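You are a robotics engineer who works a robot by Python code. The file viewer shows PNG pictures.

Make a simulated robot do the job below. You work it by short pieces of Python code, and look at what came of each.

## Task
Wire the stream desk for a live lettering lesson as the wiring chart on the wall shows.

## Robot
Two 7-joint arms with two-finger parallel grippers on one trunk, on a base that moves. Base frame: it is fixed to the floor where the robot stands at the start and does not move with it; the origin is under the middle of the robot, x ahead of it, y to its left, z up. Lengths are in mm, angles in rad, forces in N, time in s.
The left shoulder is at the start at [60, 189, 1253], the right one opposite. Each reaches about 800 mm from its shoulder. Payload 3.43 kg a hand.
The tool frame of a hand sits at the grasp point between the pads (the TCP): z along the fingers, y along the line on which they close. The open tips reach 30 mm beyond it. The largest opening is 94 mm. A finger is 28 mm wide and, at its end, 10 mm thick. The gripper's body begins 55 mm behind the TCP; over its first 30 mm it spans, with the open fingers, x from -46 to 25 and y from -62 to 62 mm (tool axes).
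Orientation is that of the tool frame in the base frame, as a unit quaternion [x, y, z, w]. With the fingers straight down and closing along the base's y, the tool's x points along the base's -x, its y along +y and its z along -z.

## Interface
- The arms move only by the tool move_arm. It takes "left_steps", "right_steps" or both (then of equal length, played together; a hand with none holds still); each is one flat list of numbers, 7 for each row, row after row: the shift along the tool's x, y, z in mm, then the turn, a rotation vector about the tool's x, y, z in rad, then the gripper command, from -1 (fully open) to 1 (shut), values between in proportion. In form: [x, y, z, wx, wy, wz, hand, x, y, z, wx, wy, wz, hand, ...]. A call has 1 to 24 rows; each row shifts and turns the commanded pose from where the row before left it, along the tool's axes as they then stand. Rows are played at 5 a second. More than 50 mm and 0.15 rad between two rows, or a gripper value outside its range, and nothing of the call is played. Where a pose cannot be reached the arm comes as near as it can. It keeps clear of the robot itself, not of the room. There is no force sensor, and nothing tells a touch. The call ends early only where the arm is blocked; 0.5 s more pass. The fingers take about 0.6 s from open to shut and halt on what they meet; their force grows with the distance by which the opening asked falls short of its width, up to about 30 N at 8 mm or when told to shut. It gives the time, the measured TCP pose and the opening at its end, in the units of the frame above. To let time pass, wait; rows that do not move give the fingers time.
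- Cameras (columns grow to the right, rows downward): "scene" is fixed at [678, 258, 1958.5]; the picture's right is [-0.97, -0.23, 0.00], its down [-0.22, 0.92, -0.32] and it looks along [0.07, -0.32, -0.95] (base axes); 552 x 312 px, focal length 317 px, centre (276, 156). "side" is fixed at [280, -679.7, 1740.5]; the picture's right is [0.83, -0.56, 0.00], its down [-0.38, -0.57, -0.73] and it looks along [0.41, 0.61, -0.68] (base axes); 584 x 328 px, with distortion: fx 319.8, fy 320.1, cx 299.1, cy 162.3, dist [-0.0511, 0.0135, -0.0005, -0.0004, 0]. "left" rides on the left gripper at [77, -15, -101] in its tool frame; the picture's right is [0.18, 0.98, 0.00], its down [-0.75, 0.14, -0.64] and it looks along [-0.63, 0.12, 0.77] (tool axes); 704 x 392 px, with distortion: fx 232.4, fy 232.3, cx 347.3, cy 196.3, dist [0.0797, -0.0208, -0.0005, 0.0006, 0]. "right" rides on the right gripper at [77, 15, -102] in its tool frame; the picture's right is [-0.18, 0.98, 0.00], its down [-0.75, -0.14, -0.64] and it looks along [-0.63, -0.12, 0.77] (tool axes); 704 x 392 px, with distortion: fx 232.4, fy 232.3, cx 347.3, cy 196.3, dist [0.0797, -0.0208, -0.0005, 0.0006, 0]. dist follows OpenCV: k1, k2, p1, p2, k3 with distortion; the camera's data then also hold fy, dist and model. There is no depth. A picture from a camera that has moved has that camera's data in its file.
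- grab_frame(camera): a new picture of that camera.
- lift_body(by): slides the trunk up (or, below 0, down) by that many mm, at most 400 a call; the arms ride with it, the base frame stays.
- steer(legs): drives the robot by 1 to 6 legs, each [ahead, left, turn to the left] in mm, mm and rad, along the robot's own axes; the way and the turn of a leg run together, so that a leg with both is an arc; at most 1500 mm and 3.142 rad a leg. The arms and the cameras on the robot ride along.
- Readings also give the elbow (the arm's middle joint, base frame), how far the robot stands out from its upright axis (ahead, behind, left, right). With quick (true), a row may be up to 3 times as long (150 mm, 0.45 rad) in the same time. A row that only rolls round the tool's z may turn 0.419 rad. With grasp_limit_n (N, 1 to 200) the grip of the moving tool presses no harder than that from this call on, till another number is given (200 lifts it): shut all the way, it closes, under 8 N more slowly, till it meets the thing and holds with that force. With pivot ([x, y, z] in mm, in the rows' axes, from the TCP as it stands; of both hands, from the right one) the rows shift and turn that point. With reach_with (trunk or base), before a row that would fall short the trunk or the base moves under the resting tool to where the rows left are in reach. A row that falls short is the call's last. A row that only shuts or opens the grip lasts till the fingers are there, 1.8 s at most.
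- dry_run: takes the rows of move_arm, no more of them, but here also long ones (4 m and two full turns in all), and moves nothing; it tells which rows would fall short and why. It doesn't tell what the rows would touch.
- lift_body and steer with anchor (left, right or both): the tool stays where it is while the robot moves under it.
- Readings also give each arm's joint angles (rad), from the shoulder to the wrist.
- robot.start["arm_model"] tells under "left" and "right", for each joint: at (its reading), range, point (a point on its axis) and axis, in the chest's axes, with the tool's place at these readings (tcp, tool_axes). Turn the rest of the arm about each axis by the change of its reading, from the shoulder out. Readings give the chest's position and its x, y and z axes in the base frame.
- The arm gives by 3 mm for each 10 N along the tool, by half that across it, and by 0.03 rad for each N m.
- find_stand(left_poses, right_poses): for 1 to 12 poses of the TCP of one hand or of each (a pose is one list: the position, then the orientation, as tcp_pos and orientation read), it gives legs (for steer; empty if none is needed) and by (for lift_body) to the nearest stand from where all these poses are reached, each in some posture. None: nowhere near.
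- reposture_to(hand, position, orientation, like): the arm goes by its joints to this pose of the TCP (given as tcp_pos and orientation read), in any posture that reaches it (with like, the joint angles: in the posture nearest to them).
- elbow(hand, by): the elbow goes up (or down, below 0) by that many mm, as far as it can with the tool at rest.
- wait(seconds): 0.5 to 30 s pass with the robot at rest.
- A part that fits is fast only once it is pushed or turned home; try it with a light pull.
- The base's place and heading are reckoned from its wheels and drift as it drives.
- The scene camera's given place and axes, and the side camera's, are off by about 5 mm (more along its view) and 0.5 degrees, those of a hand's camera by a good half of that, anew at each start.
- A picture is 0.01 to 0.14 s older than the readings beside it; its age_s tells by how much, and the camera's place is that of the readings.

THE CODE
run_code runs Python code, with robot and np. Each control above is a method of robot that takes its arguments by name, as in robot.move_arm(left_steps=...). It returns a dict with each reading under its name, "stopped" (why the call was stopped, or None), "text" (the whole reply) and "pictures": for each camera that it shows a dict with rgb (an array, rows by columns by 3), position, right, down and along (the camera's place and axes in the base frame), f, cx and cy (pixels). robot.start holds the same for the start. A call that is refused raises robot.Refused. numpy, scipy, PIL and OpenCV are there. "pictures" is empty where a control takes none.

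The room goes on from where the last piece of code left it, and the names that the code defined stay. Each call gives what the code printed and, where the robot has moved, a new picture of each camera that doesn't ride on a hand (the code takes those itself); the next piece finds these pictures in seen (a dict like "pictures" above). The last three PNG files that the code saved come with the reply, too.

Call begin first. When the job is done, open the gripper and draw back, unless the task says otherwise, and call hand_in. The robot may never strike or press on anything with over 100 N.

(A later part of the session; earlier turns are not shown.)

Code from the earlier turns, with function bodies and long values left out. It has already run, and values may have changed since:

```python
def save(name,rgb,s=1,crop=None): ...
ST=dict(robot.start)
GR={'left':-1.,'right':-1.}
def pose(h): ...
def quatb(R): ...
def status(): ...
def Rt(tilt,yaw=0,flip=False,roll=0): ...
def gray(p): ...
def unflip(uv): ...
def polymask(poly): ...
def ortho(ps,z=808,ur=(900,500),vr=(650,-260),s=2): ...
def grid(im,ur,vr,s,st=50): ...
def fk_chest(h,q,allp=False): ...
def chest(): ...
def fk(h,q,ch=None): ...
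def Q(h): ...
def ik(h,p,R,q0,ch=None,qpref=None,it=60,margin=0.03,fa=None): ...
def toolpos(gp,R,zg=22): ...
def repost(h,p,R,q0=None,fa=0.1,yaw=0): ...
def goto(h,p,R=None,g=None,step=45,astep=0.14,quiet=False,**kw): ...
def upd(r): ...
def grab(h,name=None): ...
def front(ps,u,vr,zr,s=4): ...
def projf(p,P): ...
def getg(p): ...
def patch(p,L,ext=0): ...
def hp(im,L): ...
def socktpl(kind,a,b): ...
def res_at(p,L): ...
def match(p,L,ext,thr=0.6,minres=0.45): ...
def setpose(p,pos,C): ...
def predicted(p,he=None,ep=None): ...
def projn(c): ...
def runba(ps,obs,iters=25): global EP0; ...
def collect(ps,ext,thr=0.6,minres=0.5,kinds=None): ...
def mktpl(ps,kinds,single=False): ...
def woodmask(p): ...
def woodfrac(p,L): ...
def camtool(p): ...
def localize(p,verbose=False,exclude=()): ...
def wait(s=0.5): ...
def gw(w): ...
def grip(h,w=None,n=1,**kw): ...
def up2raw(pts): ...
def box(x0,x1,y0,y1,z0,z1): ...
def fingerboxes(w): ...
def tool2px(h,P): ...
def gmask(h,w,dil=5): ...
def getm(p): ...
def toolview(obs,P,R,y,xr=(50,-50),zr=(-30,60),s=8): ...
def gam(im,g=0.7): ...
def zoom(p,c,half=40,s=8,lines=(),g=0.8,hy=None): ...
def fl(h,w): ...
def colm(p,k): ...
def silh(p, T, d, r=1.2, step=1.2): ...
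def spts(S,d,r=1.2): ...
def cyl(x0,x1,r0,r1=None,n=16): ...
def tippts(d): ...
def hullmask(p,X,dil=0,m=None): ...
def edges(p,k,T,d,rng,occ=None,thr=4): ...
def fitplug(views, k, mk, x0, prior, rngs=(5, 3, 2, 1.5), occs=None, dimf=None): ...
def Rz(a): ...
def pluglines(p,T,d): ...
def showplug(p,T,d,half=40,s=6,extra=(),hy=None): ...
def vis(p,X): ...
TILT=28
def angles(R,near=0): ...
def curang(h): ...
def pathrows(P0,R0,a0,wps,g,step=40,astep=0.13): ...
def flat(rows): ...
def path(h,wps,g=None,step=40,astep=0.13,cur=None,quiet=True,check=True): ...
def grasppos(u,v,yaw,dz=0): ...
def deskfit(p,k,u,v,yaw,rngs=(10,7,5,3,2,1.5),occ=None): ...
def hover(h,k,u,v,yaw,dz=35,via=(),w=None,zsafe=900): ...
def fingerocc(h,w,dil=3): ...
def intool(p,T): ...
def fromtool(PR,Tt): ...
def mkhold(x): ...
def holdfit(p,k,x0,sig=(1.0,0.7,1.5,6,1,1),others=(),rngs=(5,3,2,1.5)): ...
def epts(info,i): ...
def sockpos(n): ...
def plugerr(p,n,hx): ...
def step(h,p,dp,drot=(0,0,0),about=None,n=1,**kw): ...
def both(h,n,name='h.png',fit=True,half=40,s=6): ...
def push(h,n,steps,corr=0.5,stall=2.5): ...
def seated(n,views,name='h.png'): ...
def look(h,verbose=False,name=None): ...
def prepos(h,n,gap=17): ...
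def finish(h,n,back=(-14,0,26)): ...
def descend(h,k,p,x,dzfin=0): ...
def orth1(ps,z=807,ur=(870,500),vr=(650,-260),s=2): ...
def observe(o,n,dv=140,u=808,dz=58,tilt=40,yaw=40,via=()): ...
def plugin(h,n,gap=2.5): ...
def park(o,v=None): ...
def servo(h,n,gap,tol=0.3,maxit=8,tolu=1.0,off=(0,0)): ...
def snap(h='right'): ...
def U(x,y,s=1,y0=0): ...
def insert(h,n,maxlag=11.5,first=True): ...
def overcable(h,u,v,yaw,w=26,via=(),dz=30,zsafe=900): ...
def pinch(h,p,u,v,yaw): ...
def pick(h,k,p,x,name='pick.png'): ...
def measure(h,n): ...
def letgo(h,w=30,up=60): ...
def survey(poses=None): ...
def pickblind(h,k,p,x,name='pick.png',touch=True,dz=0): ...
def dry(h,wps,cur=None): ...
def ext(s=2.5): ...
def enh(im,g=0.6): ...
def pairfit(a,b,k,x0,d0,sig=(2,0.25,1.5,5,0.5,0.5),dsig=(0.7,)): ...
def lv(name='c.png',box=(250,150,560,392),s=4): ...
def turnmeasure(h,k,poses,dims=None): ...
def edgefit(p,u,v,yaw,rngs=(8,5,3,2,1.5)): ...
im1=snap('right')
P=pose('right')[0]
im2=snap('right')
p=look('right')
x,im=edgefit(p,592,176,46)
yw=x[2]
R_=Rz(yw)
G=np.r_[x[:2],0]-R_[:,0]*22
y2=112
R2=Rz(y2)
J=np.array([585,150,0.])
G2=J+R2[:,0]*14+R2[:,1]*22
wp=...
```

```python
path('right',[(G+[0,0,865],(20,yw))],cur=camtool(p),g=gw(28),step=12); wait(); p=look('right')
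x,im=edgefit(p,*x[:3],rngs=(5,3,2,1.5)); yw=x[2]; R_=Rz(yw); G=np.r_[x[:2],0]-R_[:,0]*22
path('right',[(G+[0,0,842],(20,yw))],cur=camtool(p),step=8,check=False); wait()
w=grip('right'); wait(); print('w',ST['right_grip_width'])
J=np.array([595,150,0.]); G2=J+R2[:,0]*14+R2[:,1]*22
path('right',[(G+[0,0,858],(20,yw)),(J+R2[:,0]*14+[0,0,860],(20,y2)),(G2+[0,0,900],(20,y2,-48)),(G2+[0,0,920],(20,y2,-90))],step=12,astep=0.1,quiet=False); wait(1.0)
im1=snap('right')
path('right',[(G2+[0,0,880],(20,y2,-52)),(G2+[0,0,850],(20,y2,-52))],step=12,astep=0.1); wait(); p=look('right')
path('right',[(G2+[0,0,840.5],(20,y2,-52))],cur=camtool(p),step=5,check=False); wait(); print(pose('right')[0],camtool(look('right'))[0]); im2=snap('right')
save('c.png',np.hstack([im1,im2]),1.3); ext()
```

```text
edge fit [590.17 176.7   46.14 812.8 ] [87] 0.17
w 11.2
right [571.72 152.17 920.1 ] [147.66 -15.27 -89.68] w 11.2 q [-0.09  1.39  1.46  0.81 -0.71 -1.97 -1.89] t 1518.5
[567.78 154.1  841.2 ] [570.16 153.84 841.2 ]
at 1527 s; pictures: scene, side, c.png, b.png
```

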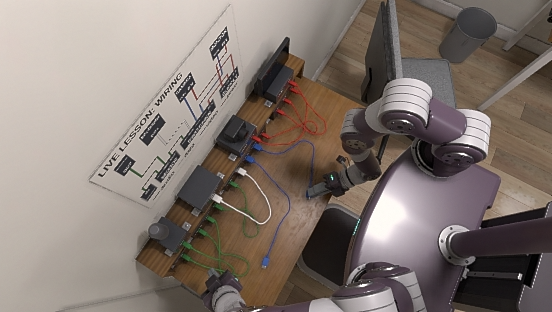

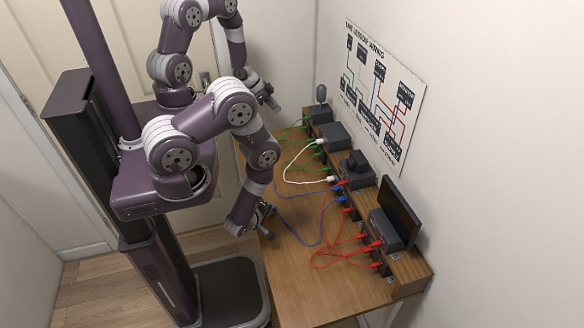

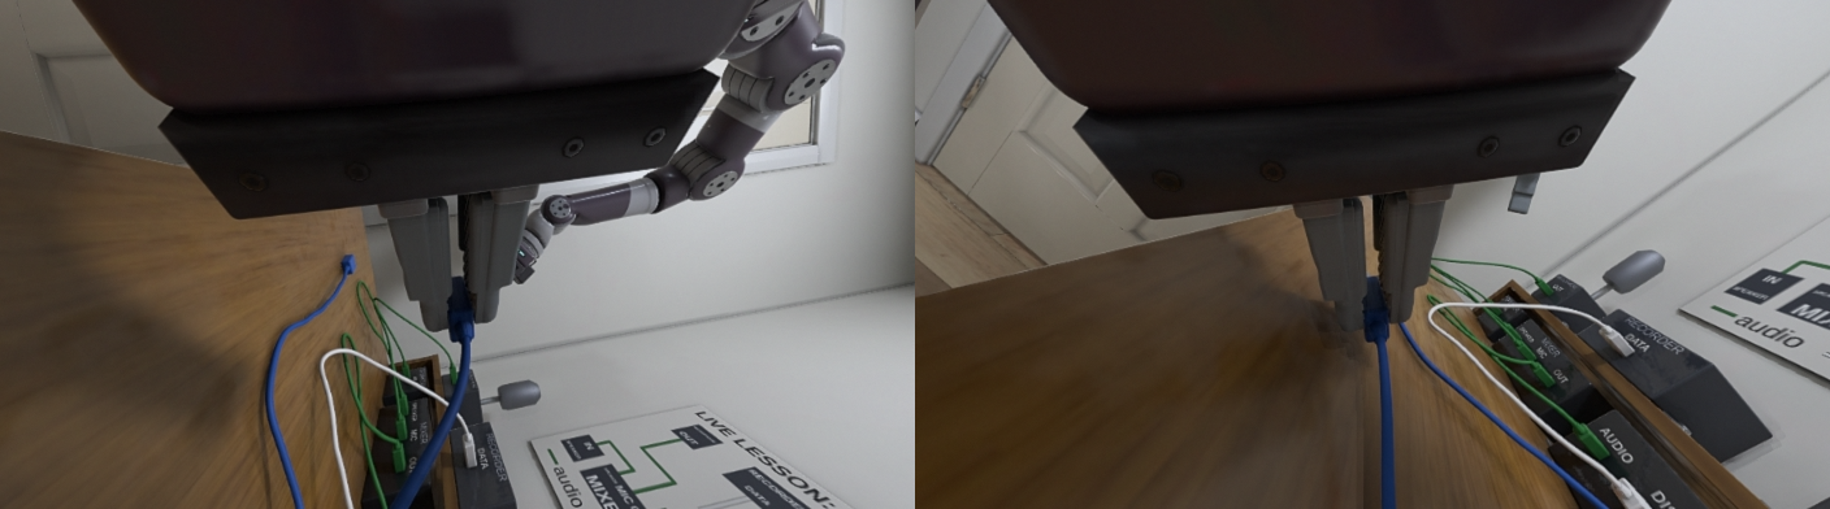

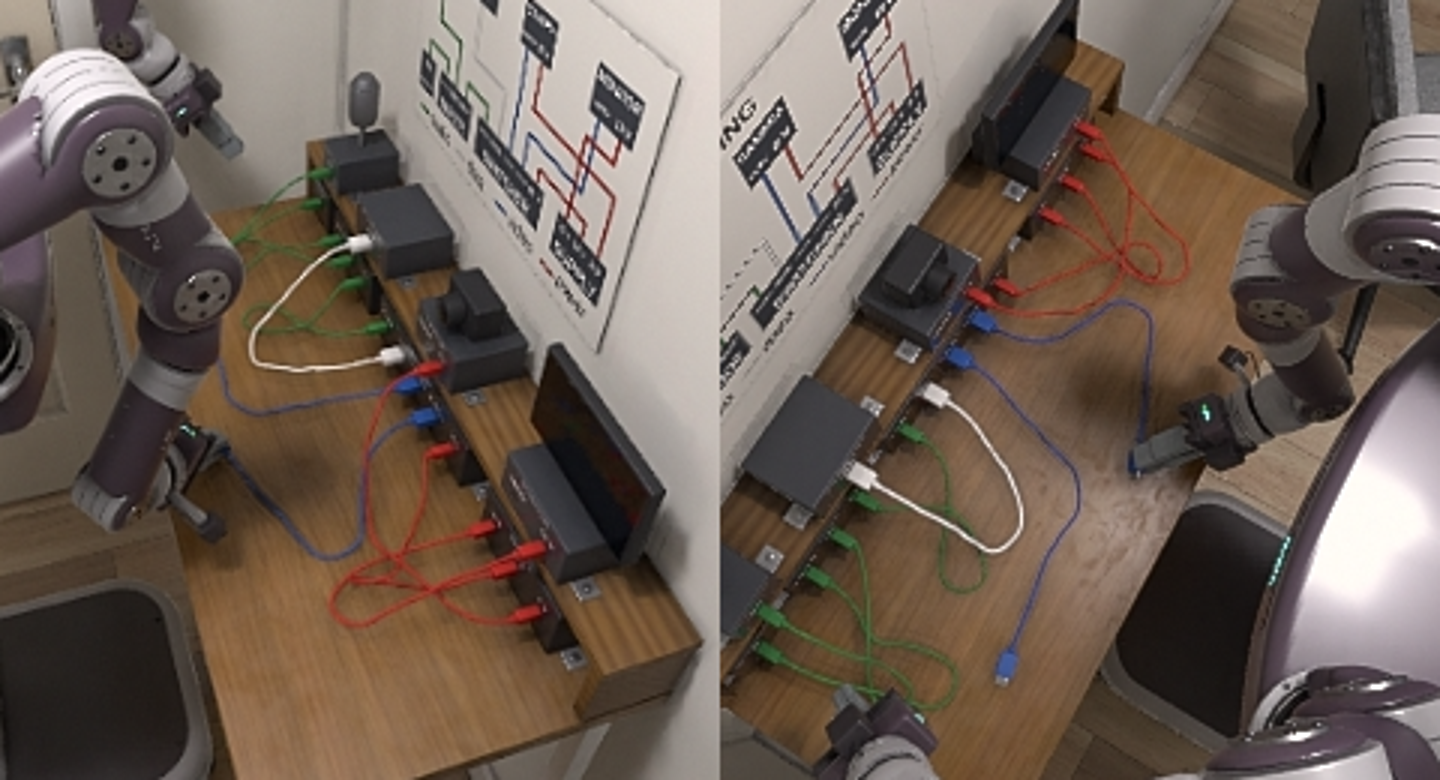

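```python
grip('right',20); wait(); im1=snap('right')
P=pose('right')[0]
path('right',[(P+R2[:,1]*22+[0,0,5],(20,y2,-52))],step=4,check=False); wait(); im2=snap('right')
path('right',[(P+R2[:,1]*30+[0,0,50],(20,y2,-52)),(np.r_[J[:2],885]+R2[:,0]*5,(TILT,y2,0))],step=12,g=gw(20)); grip('right',38); wait(); p=look('right')
save('c.png',np.hstack([im1[100:,200:500],im2[100:,200:500],p['rgb'][::-1,::-1][100:,200:500]]),2); save('o.png',orth1([p],z=808,ur=(660,530),vr=(250,80),s=4))
```

```text
at 1534 s; pictures: scene, side, c.png, o.png
```

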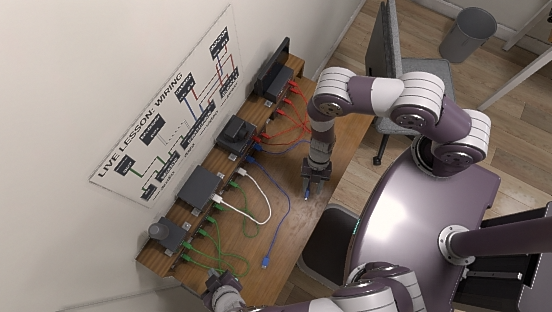

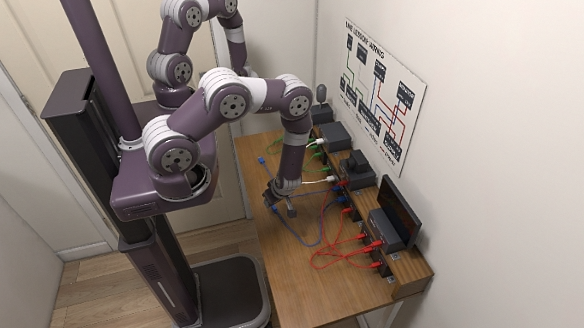

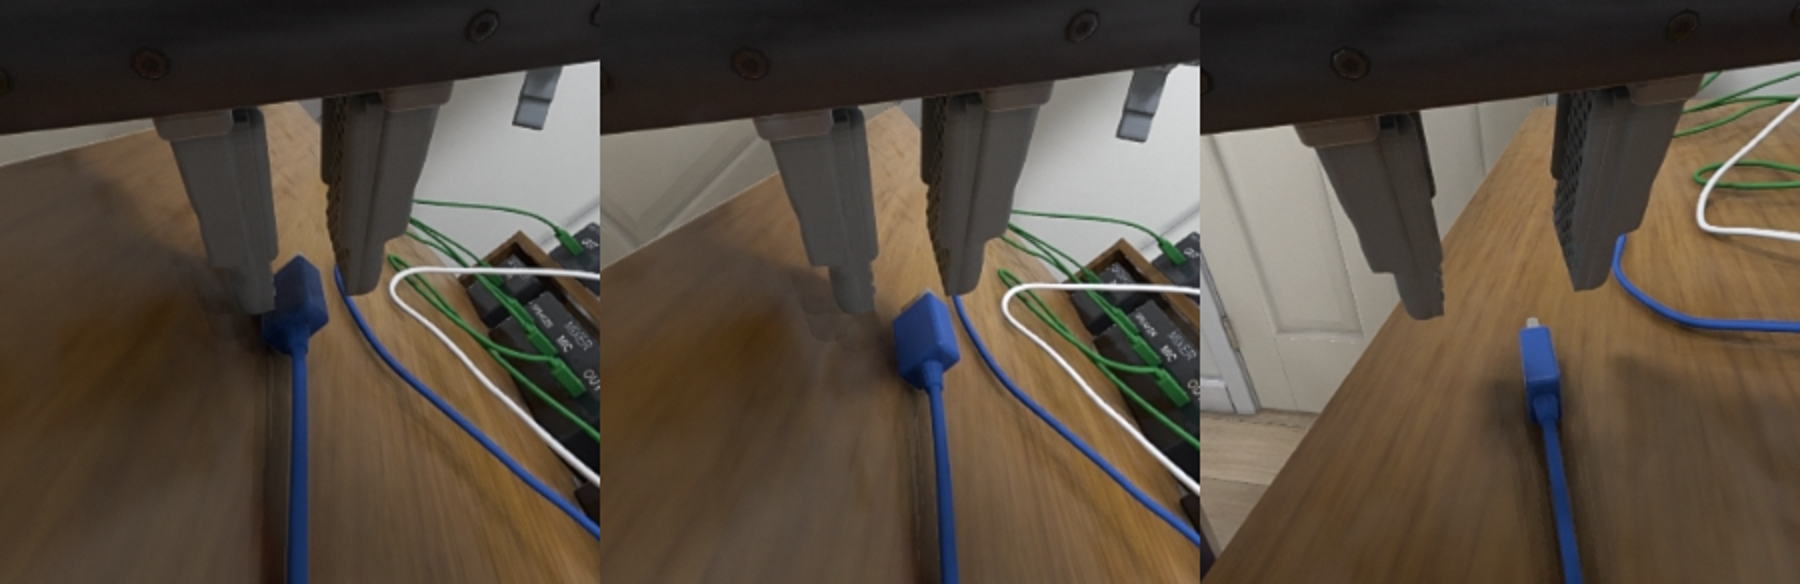

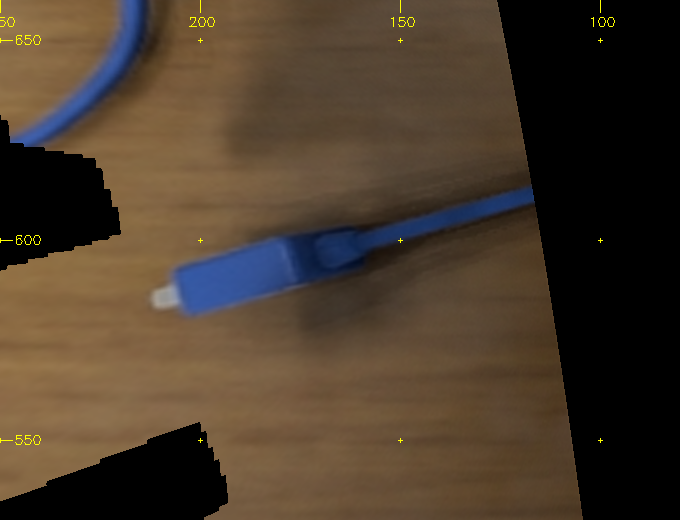

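```python
def dry2(h,wps):
    P0,R0=pose(h); a0=angles(R0,curang(h)[1]); lr=pathrows(P0,R0,a0,wps,GR[h],150,0.45)
    if len(lr)>24: return 'too long %d'%len(lr)
    r=robot.dry_run(**{h+'_steps':flat(lr)})
    return [r[k][:230] for k in r if 'short' in k] or 'ok'
def tcp_for(tip,a): return np.array(tip,float)-Rt(a[0],a[1],roll=a[2] if len(a)>2 else 0)@[0,0,26]
# A = right
for ro in(-75,-85):
  print('A right',ro,dry2('right',[([617,85,840],(15,103)),(tcp_for([575,85,835],(15,90,-45)),(15,90,-45)),(tcp_for([575,85,828],(15,90,ro)),(15,90,ro))]))
print('left at MON_VID',dry2('left',[([700,300,1020],(35,-20)),([740,0,980],(TILT,0)),([822,-71,954],(TILT,0))]))
print('left at MON_VID back',dry2('left',[([700,300,1020],(35,-20)),([740,0,980],(TILT,0)),([790,-71,954],(TILT,0))]))
path('right',[([640,0,980],(TILT,70)),([680,-150,1020],(35,40))])
for ro in(75,85):
  print('A left',ro,dry2('left',[([680,300,1000],(30,-40)),([617,85,900],(10,-77)),([617,85,840],(10,-77)),(tcp_for([575,85,835],(10,-90,45)),(10,-90,45)),(tcp_for([575,85,828],(10,-90,ro)),(10,-90,ro))]))
print('B left',dry2('left',[([680,350,1000],(30,20)),([590,170,900],(TILT,85)),([585,170,834],(TILT,85))]))
M=robot.start['arm_model']['left']; print({k:(v if k!='joints' else None) for k,v in M.items()} if isinstance(M,dict) else M)
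```

```text
A right -75 ["row 5 (row 5: the arm would meet the robot's body; short by 7.0 mm and 0.209 rad; another posture of the arm reaches the last pose; with reach_with the robot looks for a place from which the rows are in reach)"]
A right -85 ["row 5 (row 5: the arm would meet the robot's body; short by 12.0 mm and 0.349 rad; another posture of the arm reaches the last pose; with reach_with the robot looks for a place from which the rows are in reach)"]
left at MON_VID ['row 4, 5, 6 (row 4: the arm would meet the other arm; short by 40.0 mm and 0.035 rad; no clear posture reaches the last pose from here; it does with the base 100.0 mm ahead and 0.0 to the left and the trunk moved by -300.0; with r']
left at MON_VID back ['row 4, 5, 6 (row 4: the arm would meet the other arm; short by 40.0 mm and 0.035 rad; no clear posture reaches the last pose from here; it does with the base 100.0 mm ahead and 0.0 to the left; with reach_with the robot looks for ']
A left 75 ["row 7, 8, 9 (row 7: the arm would meet the robot's body; short by 22.0 mm and 0.314 rad; the last pose is in reach with the trunk moved by -400.0 mm; with reach_with the robot looks for a place from which the rows are in reach)"]
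A left 85 ["row 7, 8, 9 (row 7: the arm would meet the robot's body; short by 22.0 mm and 0.314 rad; the last pose is in reach with the trunk moved by -450.0 mm; with reach_with the robot looks for a place from which the rows are in reach)"]
B left ok
{'at': [-0.05847, 0.13491, 0.05323, 2.06682, -0.00017, 0.88663, 0.05847], 'range': [[-2.25147, 2.25147], [-0.31416, 2.70526], [-0.45379, 1.65806], [0.03491, 2.56563], [-2.86234, 2.86234], [-2.00713, 0.95993], [-3.00197, 3.00197]], 'point': [[58.9, 189.7, -99.7], [58.8, 189.8, 0.3], [80.0, 188.7, 157.7], [143.5, 185.1, 307.2], [232.3, 179.8, 279.4], [374.7, 171.4, 163.3], [374.8, 171.4, 93.3]], 'axis': [[-0.001, 0.0008, 1.0], [0.0585, 0.9983, -0.0007], [0.0585, 0.9983, -0.0007], [0.0585, 0.9983, -0.0007], [-0.7742, 0.0458, 0.6312], [0.0586, 0.9983, -0.0007], [-0.0009, 0.0007, 1.0]], 'slides': [False, False, False, False, False, False, False], 'tcp': [374.9, 171.3, -41.7], 'tool_axes': [[-1.0, 0.0001, -0.0009], [0.0001, 1.0, -0.0007], [0.0009, -0.0007, -1.0]]}
at 1538 s; pictures: scene, side
```

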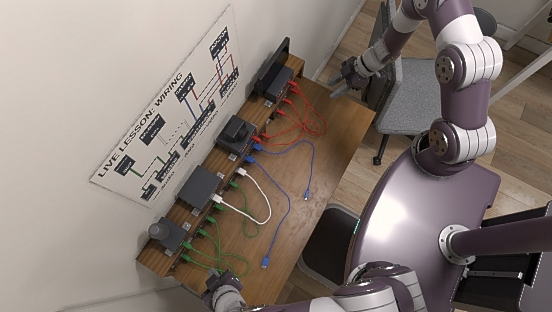

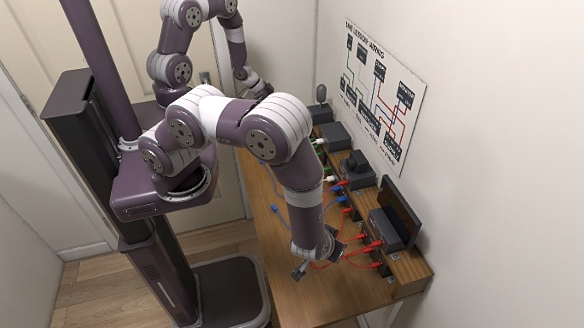

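```python
path('right',[([640,0,980],(TILT,80)),([615,75,900],(TILT,104))],g=gw(24)); wait(); p=look('right')
save('o.png',orth1([p],z=806,ur=(700,530),vr=(250,-20),s=4))
```

```text
at 1541 s; pictures: scene, side, o.png
```

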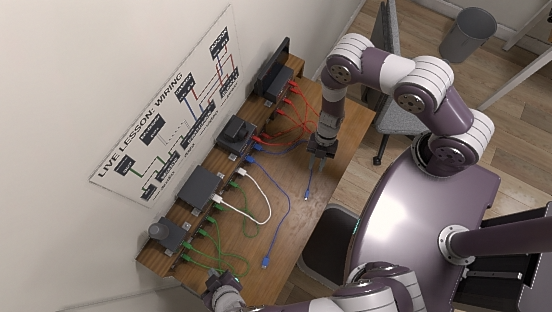

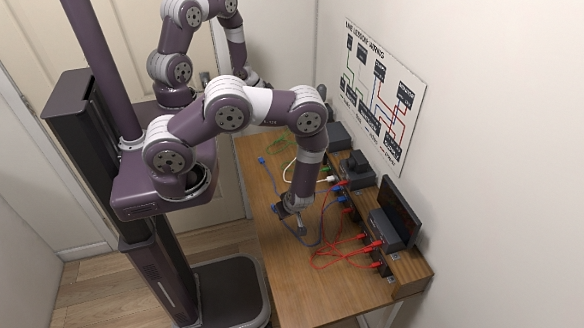

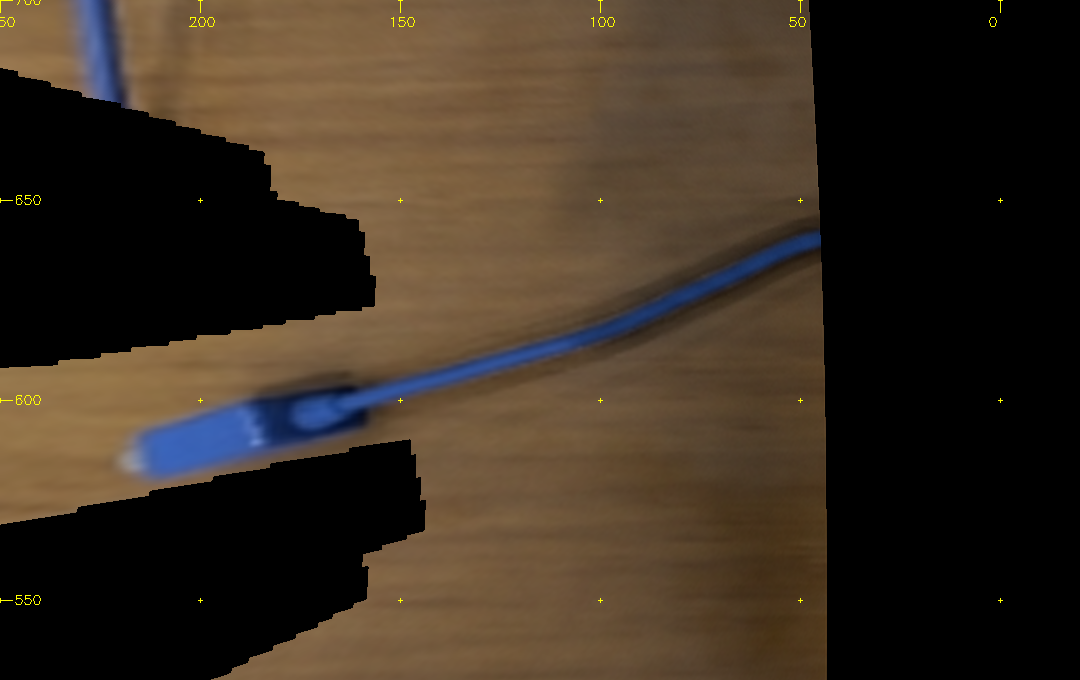

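```python
p=overcable('right',634,60,113,w=22,zsafe=895)
pinch('right',p,634,60,113)
path('right',[([640,75,880],(TILT,110)),([665,110,950],(TILT,104)),([680,125,985],(TILT,100))],step=10,quiet=False); wait(1.5)
path('left',[([690,450,960],(35,-70)),([640,400,900],(45,-90))],g=-1.,quiet=False); wait()
L=look('left'); save('c.png',np.hstack([L['rgb'][::-1,::-1],snap('right')]),1.3); ext()
```

```text
right [637.77  57.7  861.6 ] [ 28.11 112.91  -0.04] w 22.1 q [ 0.13  1.24  0.39  1.58 -1.97 -0.46 -0.14] t 1541.9
pinched 2.2
right [678.93 129.76 984.4 ] [ 27.69 100.19   0.19] w 2.1 q [-0.07  0.89  0.31  1.84 -1.85 -0.5   0.2 ] t 1551.0
left [638.82 397.59 897.2 ] [ 45.06 -89.85  -0.47] w 94.1 q [ 0.49  1.14  0.6   1.41 -2.07 -0.78  0.01] t 1556.1
at 1557 s; pictures: scene, side, h.png, c.png, b.png
```

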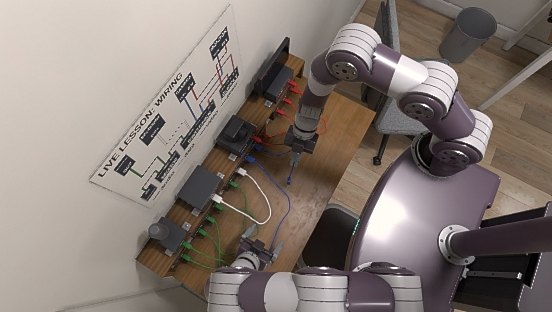

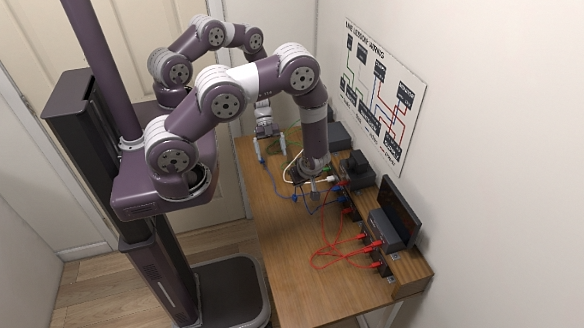

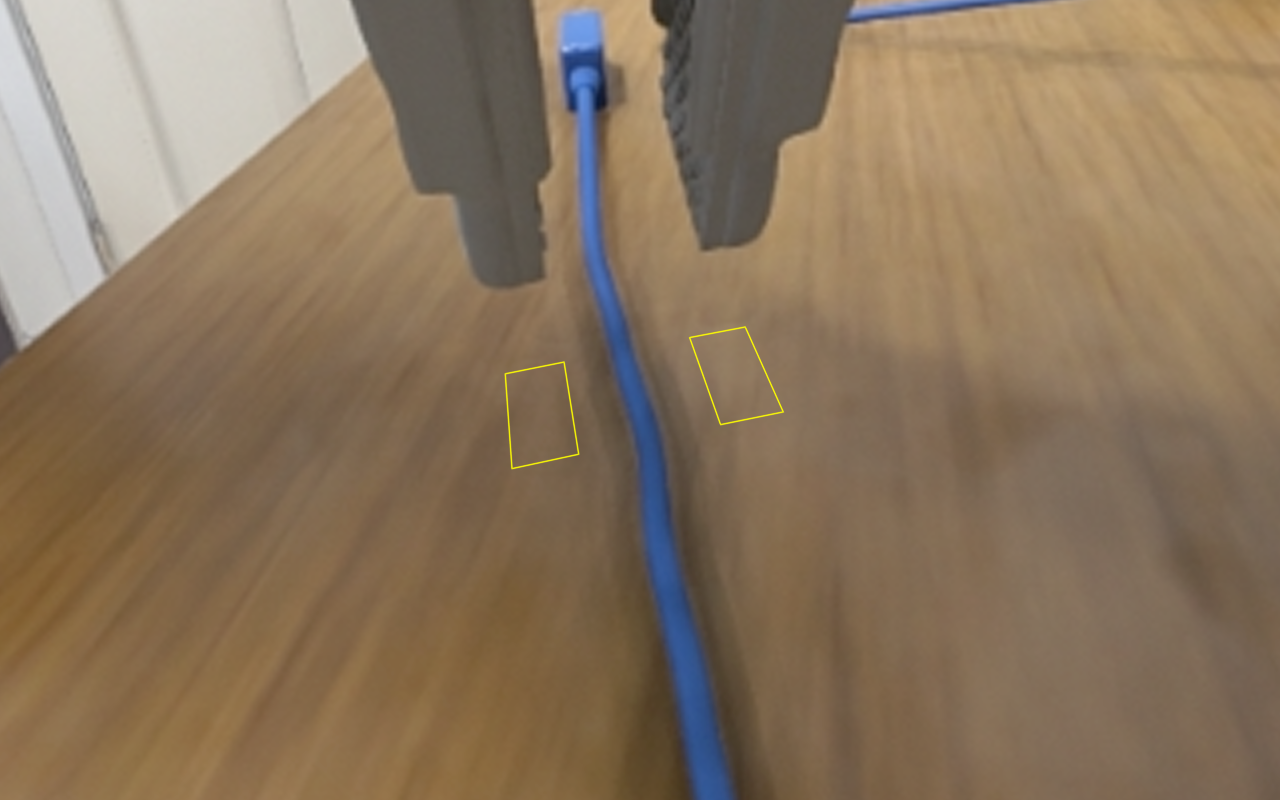

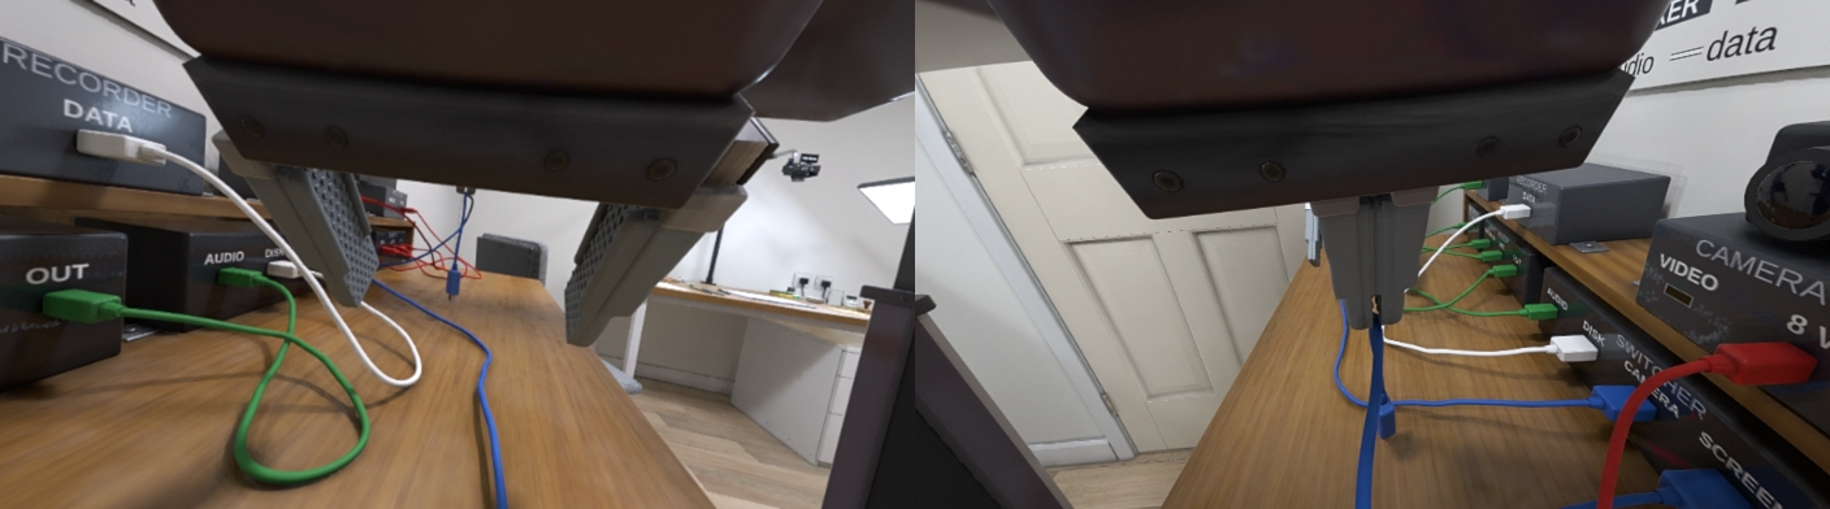

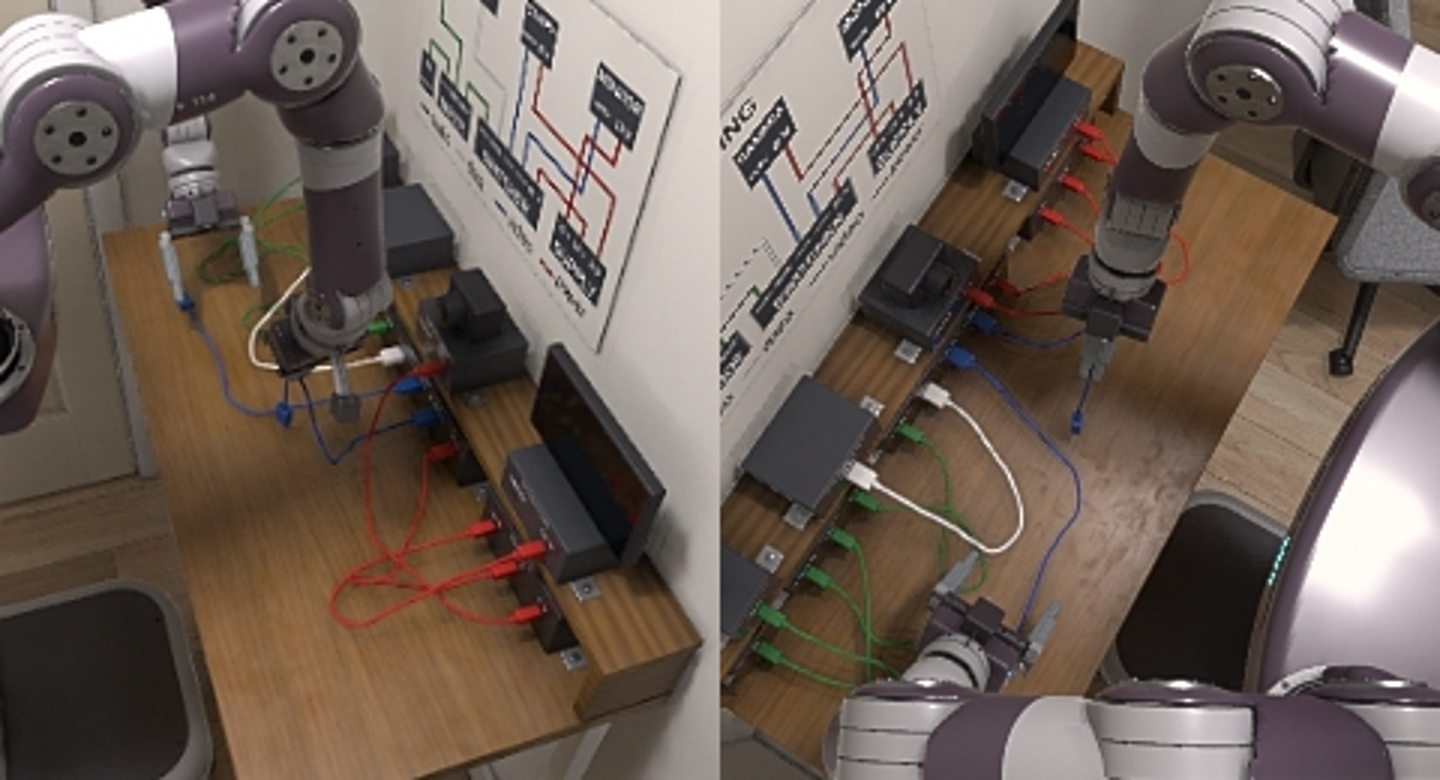

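```python
wp=[([712,100,975],(TILT,100)),([710,100,960],(TILT,100)),([680,98,942],(TILT,100,-8)),([640,96,915],(TILT,100,-28))]
wp2=[([605,96,880],(TILT,100,-45)),([590,96,858],(TILT,100,-52))]
print(dry('right',wp+wp2))
ims=[]
path('right',wp,step=6,astep=0.08); wait(); ims.append(lv(box=(260,120,460,320)))
path('right',wp2[:1],step=6,astep=0.08); wait(); ims.append(lv(box=(260,120,460,320)))
save('c.png',np.hstack(ims),4); ext(); save('a.png',snap('right'),1.5)
```

```text
ok
at 1566 s; pictures: scene, side, c.png, b.png, a.png
```

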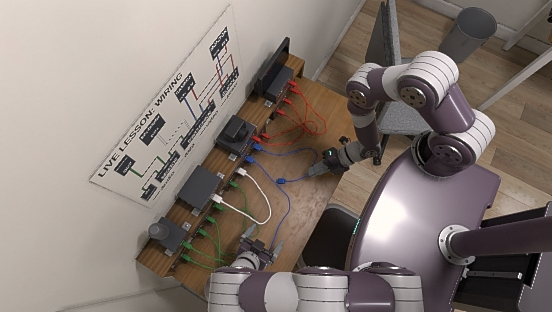

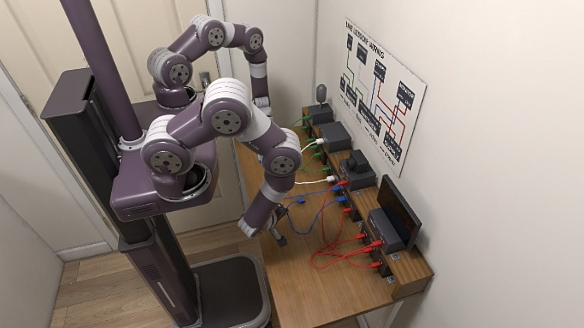

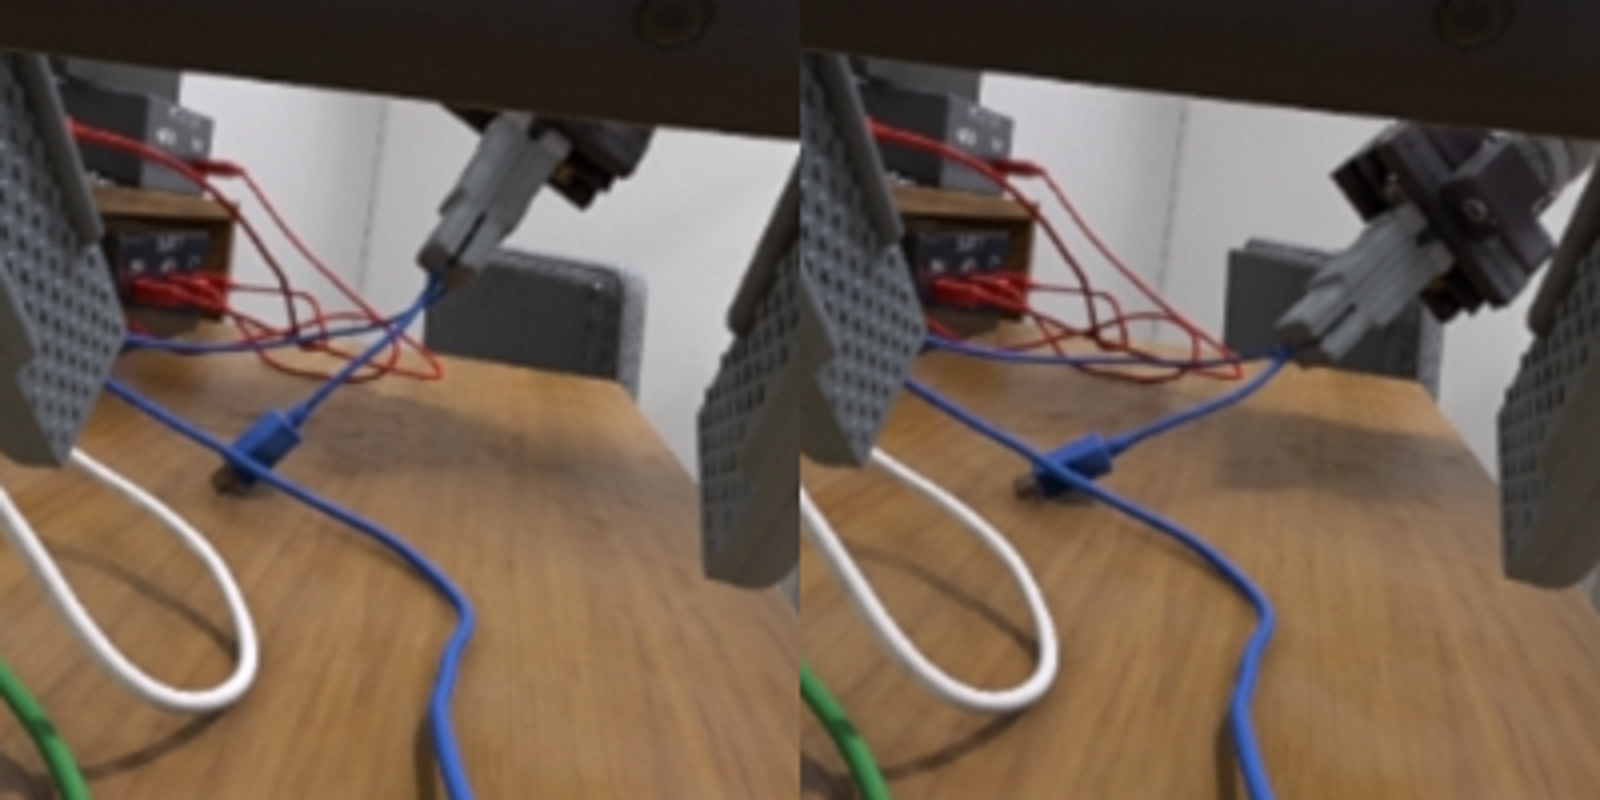

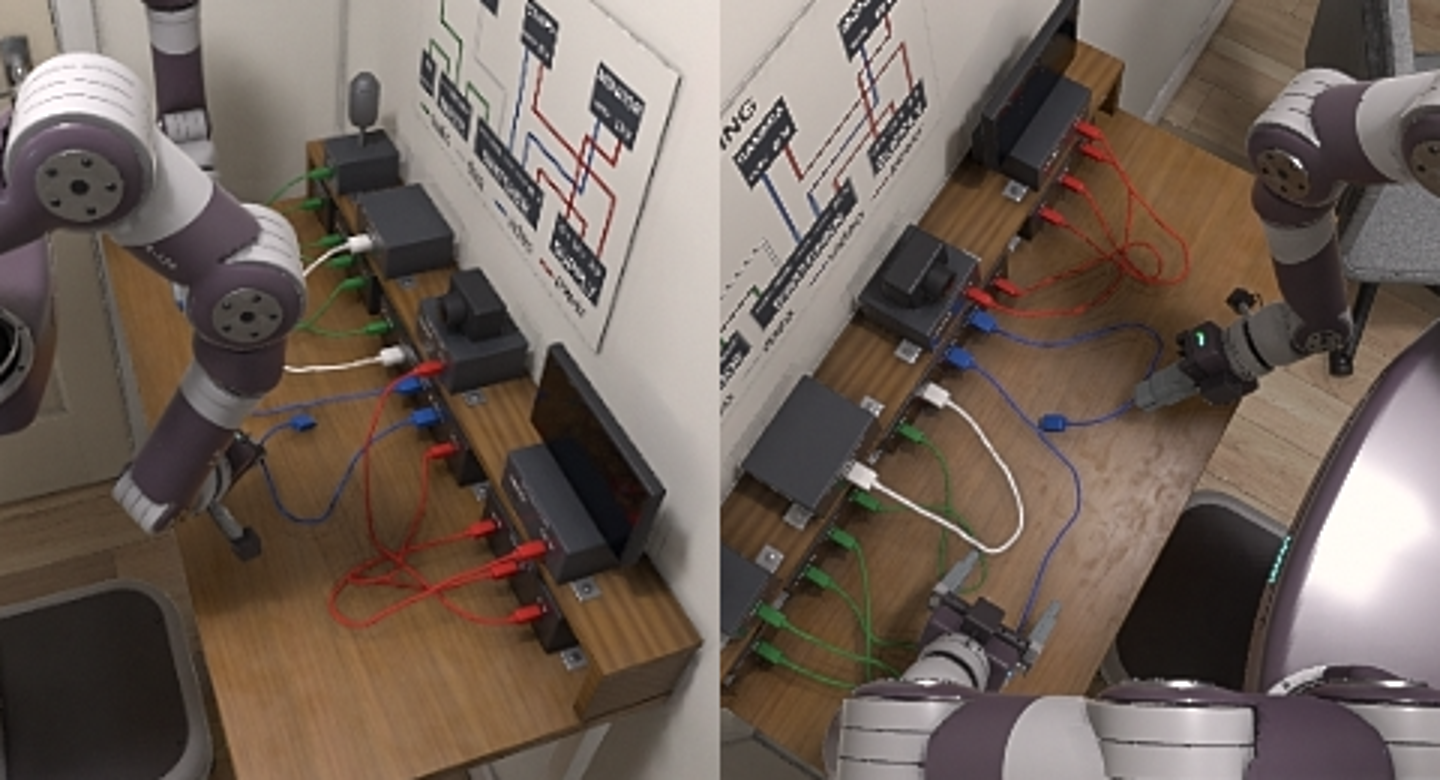

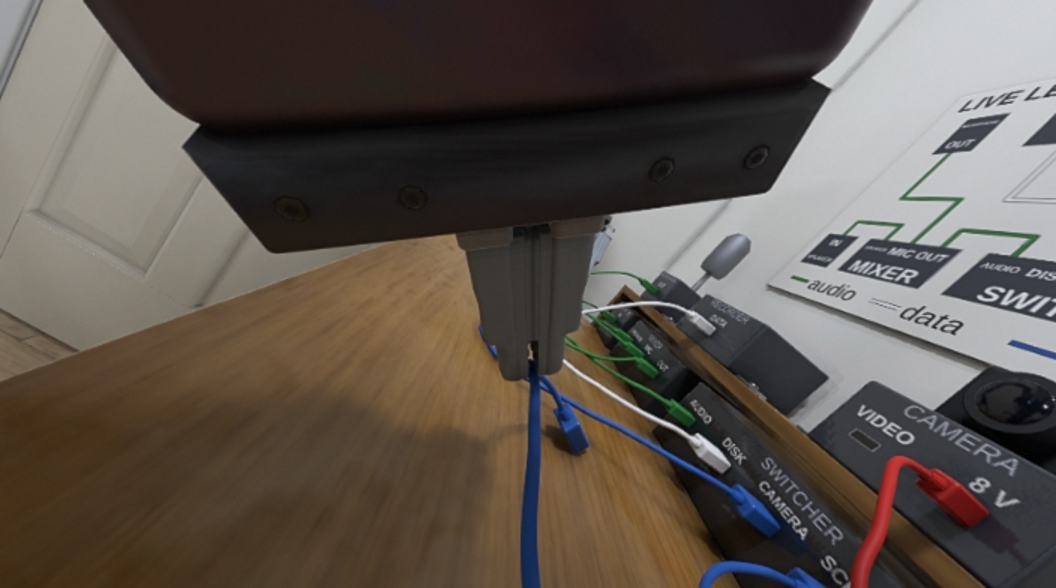

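```python
import inspect
print(pose('right'), curang('right'))
print(pose('left'), curang('left'))
```

```text
(array([604.91,  97.92, 880.3 ]), array([[ 0.48, -0.7 ,  0.53],
       [-0.81, -0.12,  0.57],
       [-0.33, -0.7 , -0.63]])) (np.float64(27.958260633336035), np.float64(99.76442107507187), np.float64(-44.78151153807317))
(array([638.78, 397.37, 897.3 ]), array([[-0.01,  1.  , -0.  ],
       [ 0.71,  0.  , -0.71],
       [-0.71, -0.01, -0.71]])) (np.float64(45.05728250396275), np.float64(-89.85191849669091), np.float64(-0.46838948752570125))
at 1566 s; pictures: none, as the robot has not moved
```

```python
L=look('left'); R=look('right')
save('a.png',np.vstack([L['rgb'][::-1,::-1],R['rgb'][::-1,::-1]]),1.6)
save('c.png',orth1([L],z=809,ur=(870,520),vr=(420,0),s=2.5))
ext()
```

```text
at 1566 s; pictures: a.png, c.png, b.png
```

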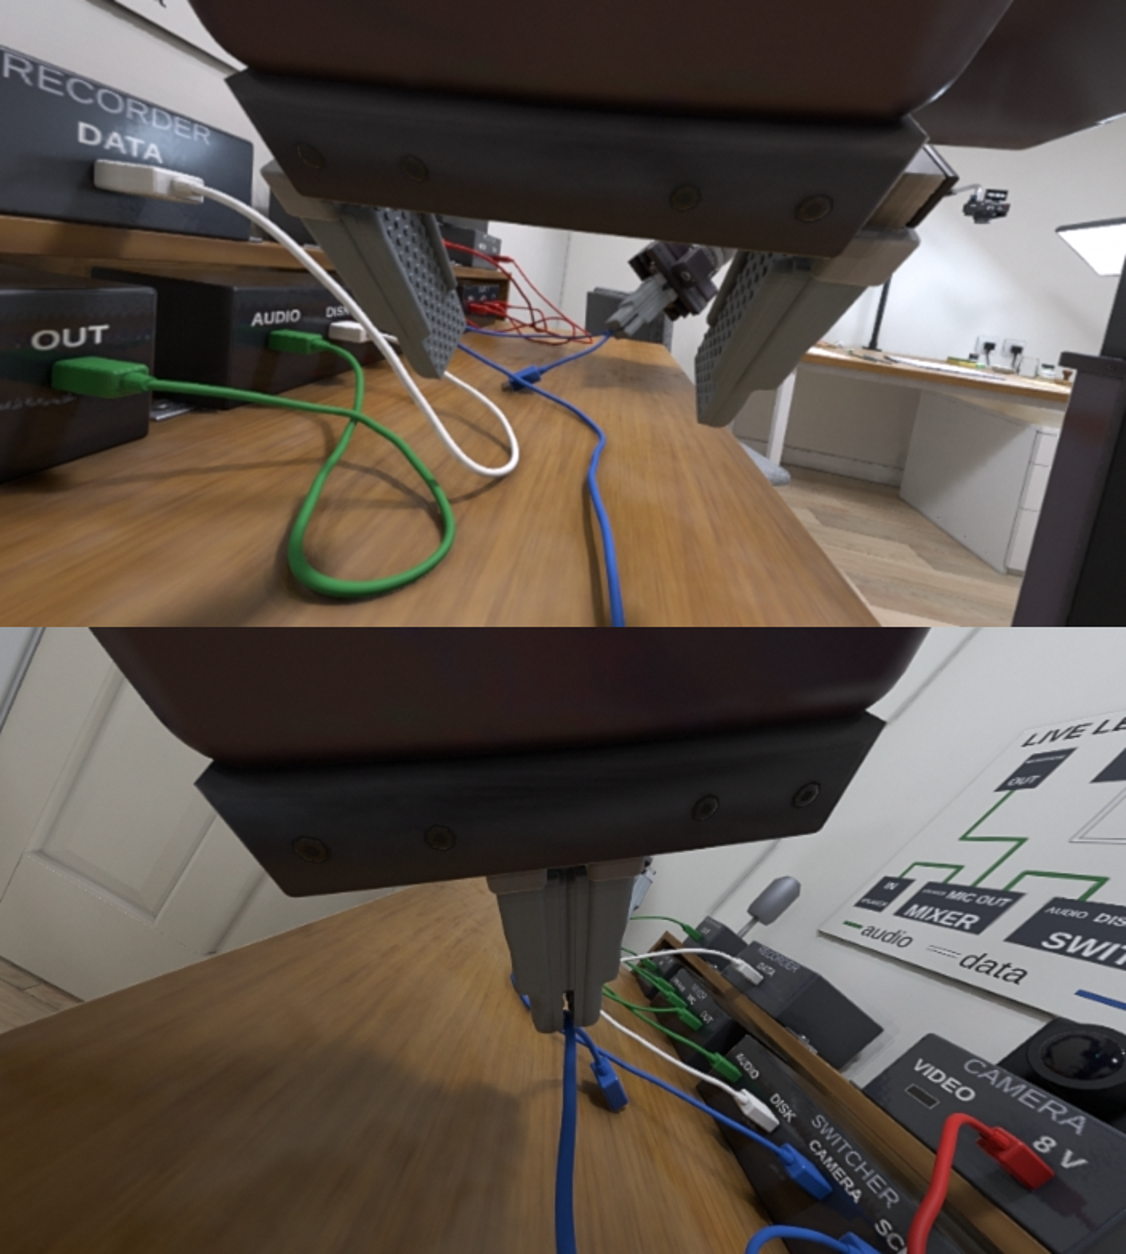

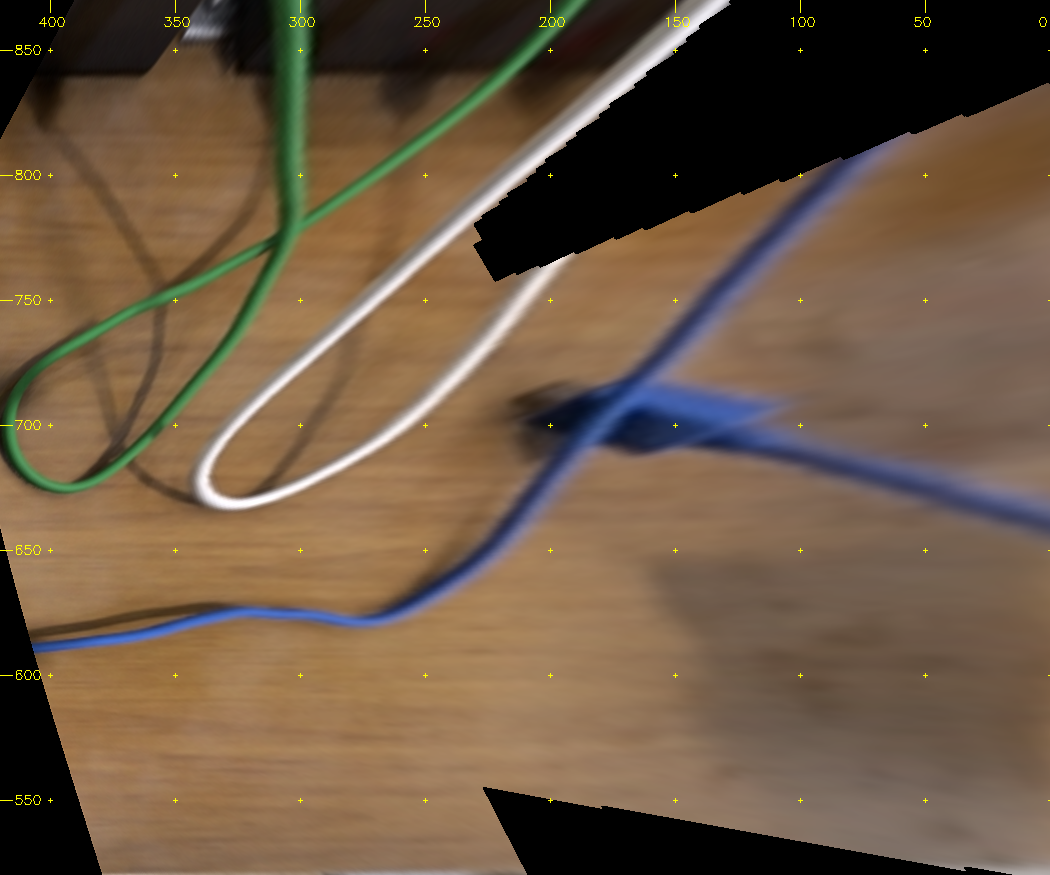

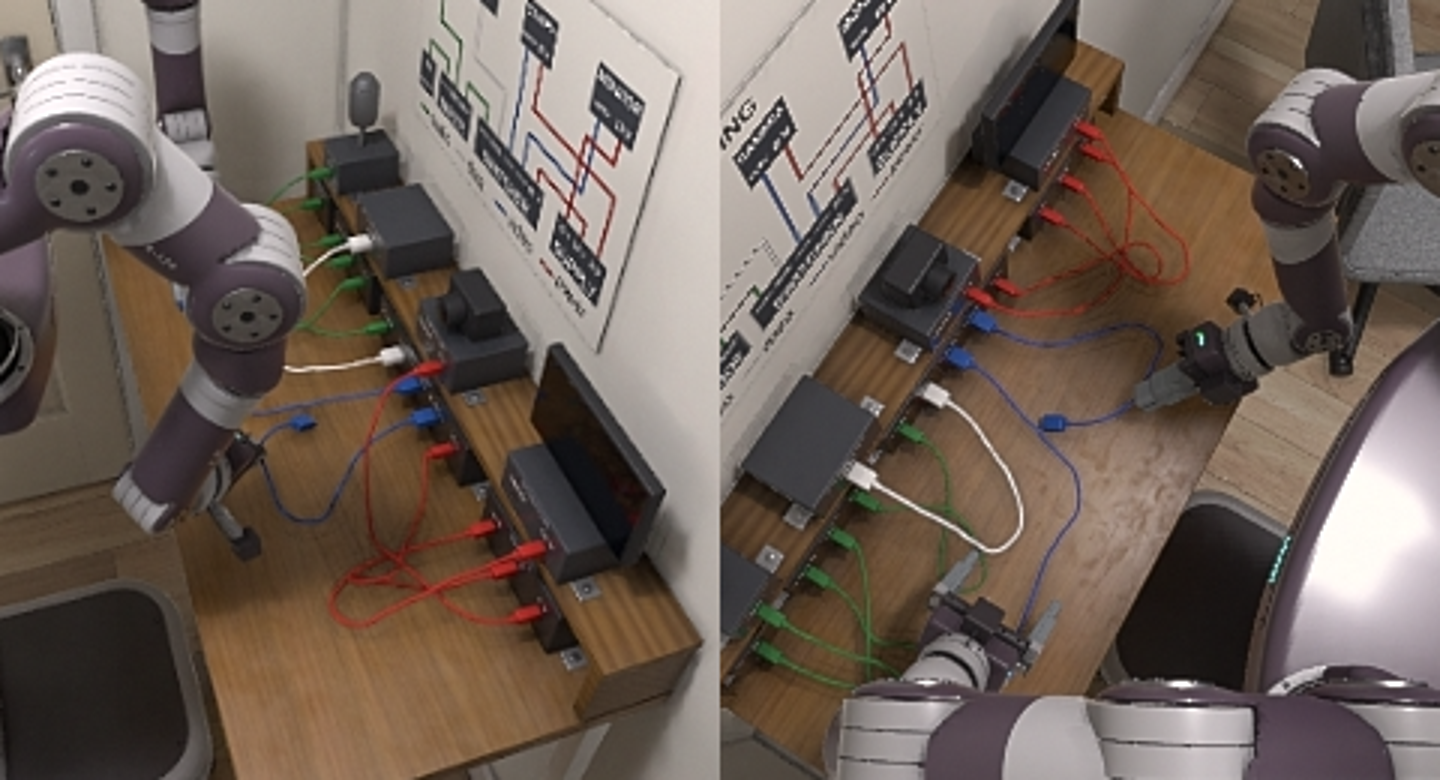

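```python
im0=lv(box=(290,190,410,270))
path('right',[([598,75,878],(TILT,100,-47)),([592,72,866],(TILT,100,-50))],step=8,quiet=False); wait()
im1=lv(box=(290,190,410,270))
R=look('right')
save('a.png',np.hstack([im0,im1]),6)
save('c.png',R['rgb'][::-1,::-1][180:392,250:520],4)
ext()
```

```text
right [591.06  70.13 865.6 ] [ 28.65  99.28 -49.98] w 2.1 q [ 0.45  1.13  1.26  1.25 -0.98 -1.2  -1.69] t 1567.3
at 1568 s; pictures: scene, side, a.png, c.png, b.png
```

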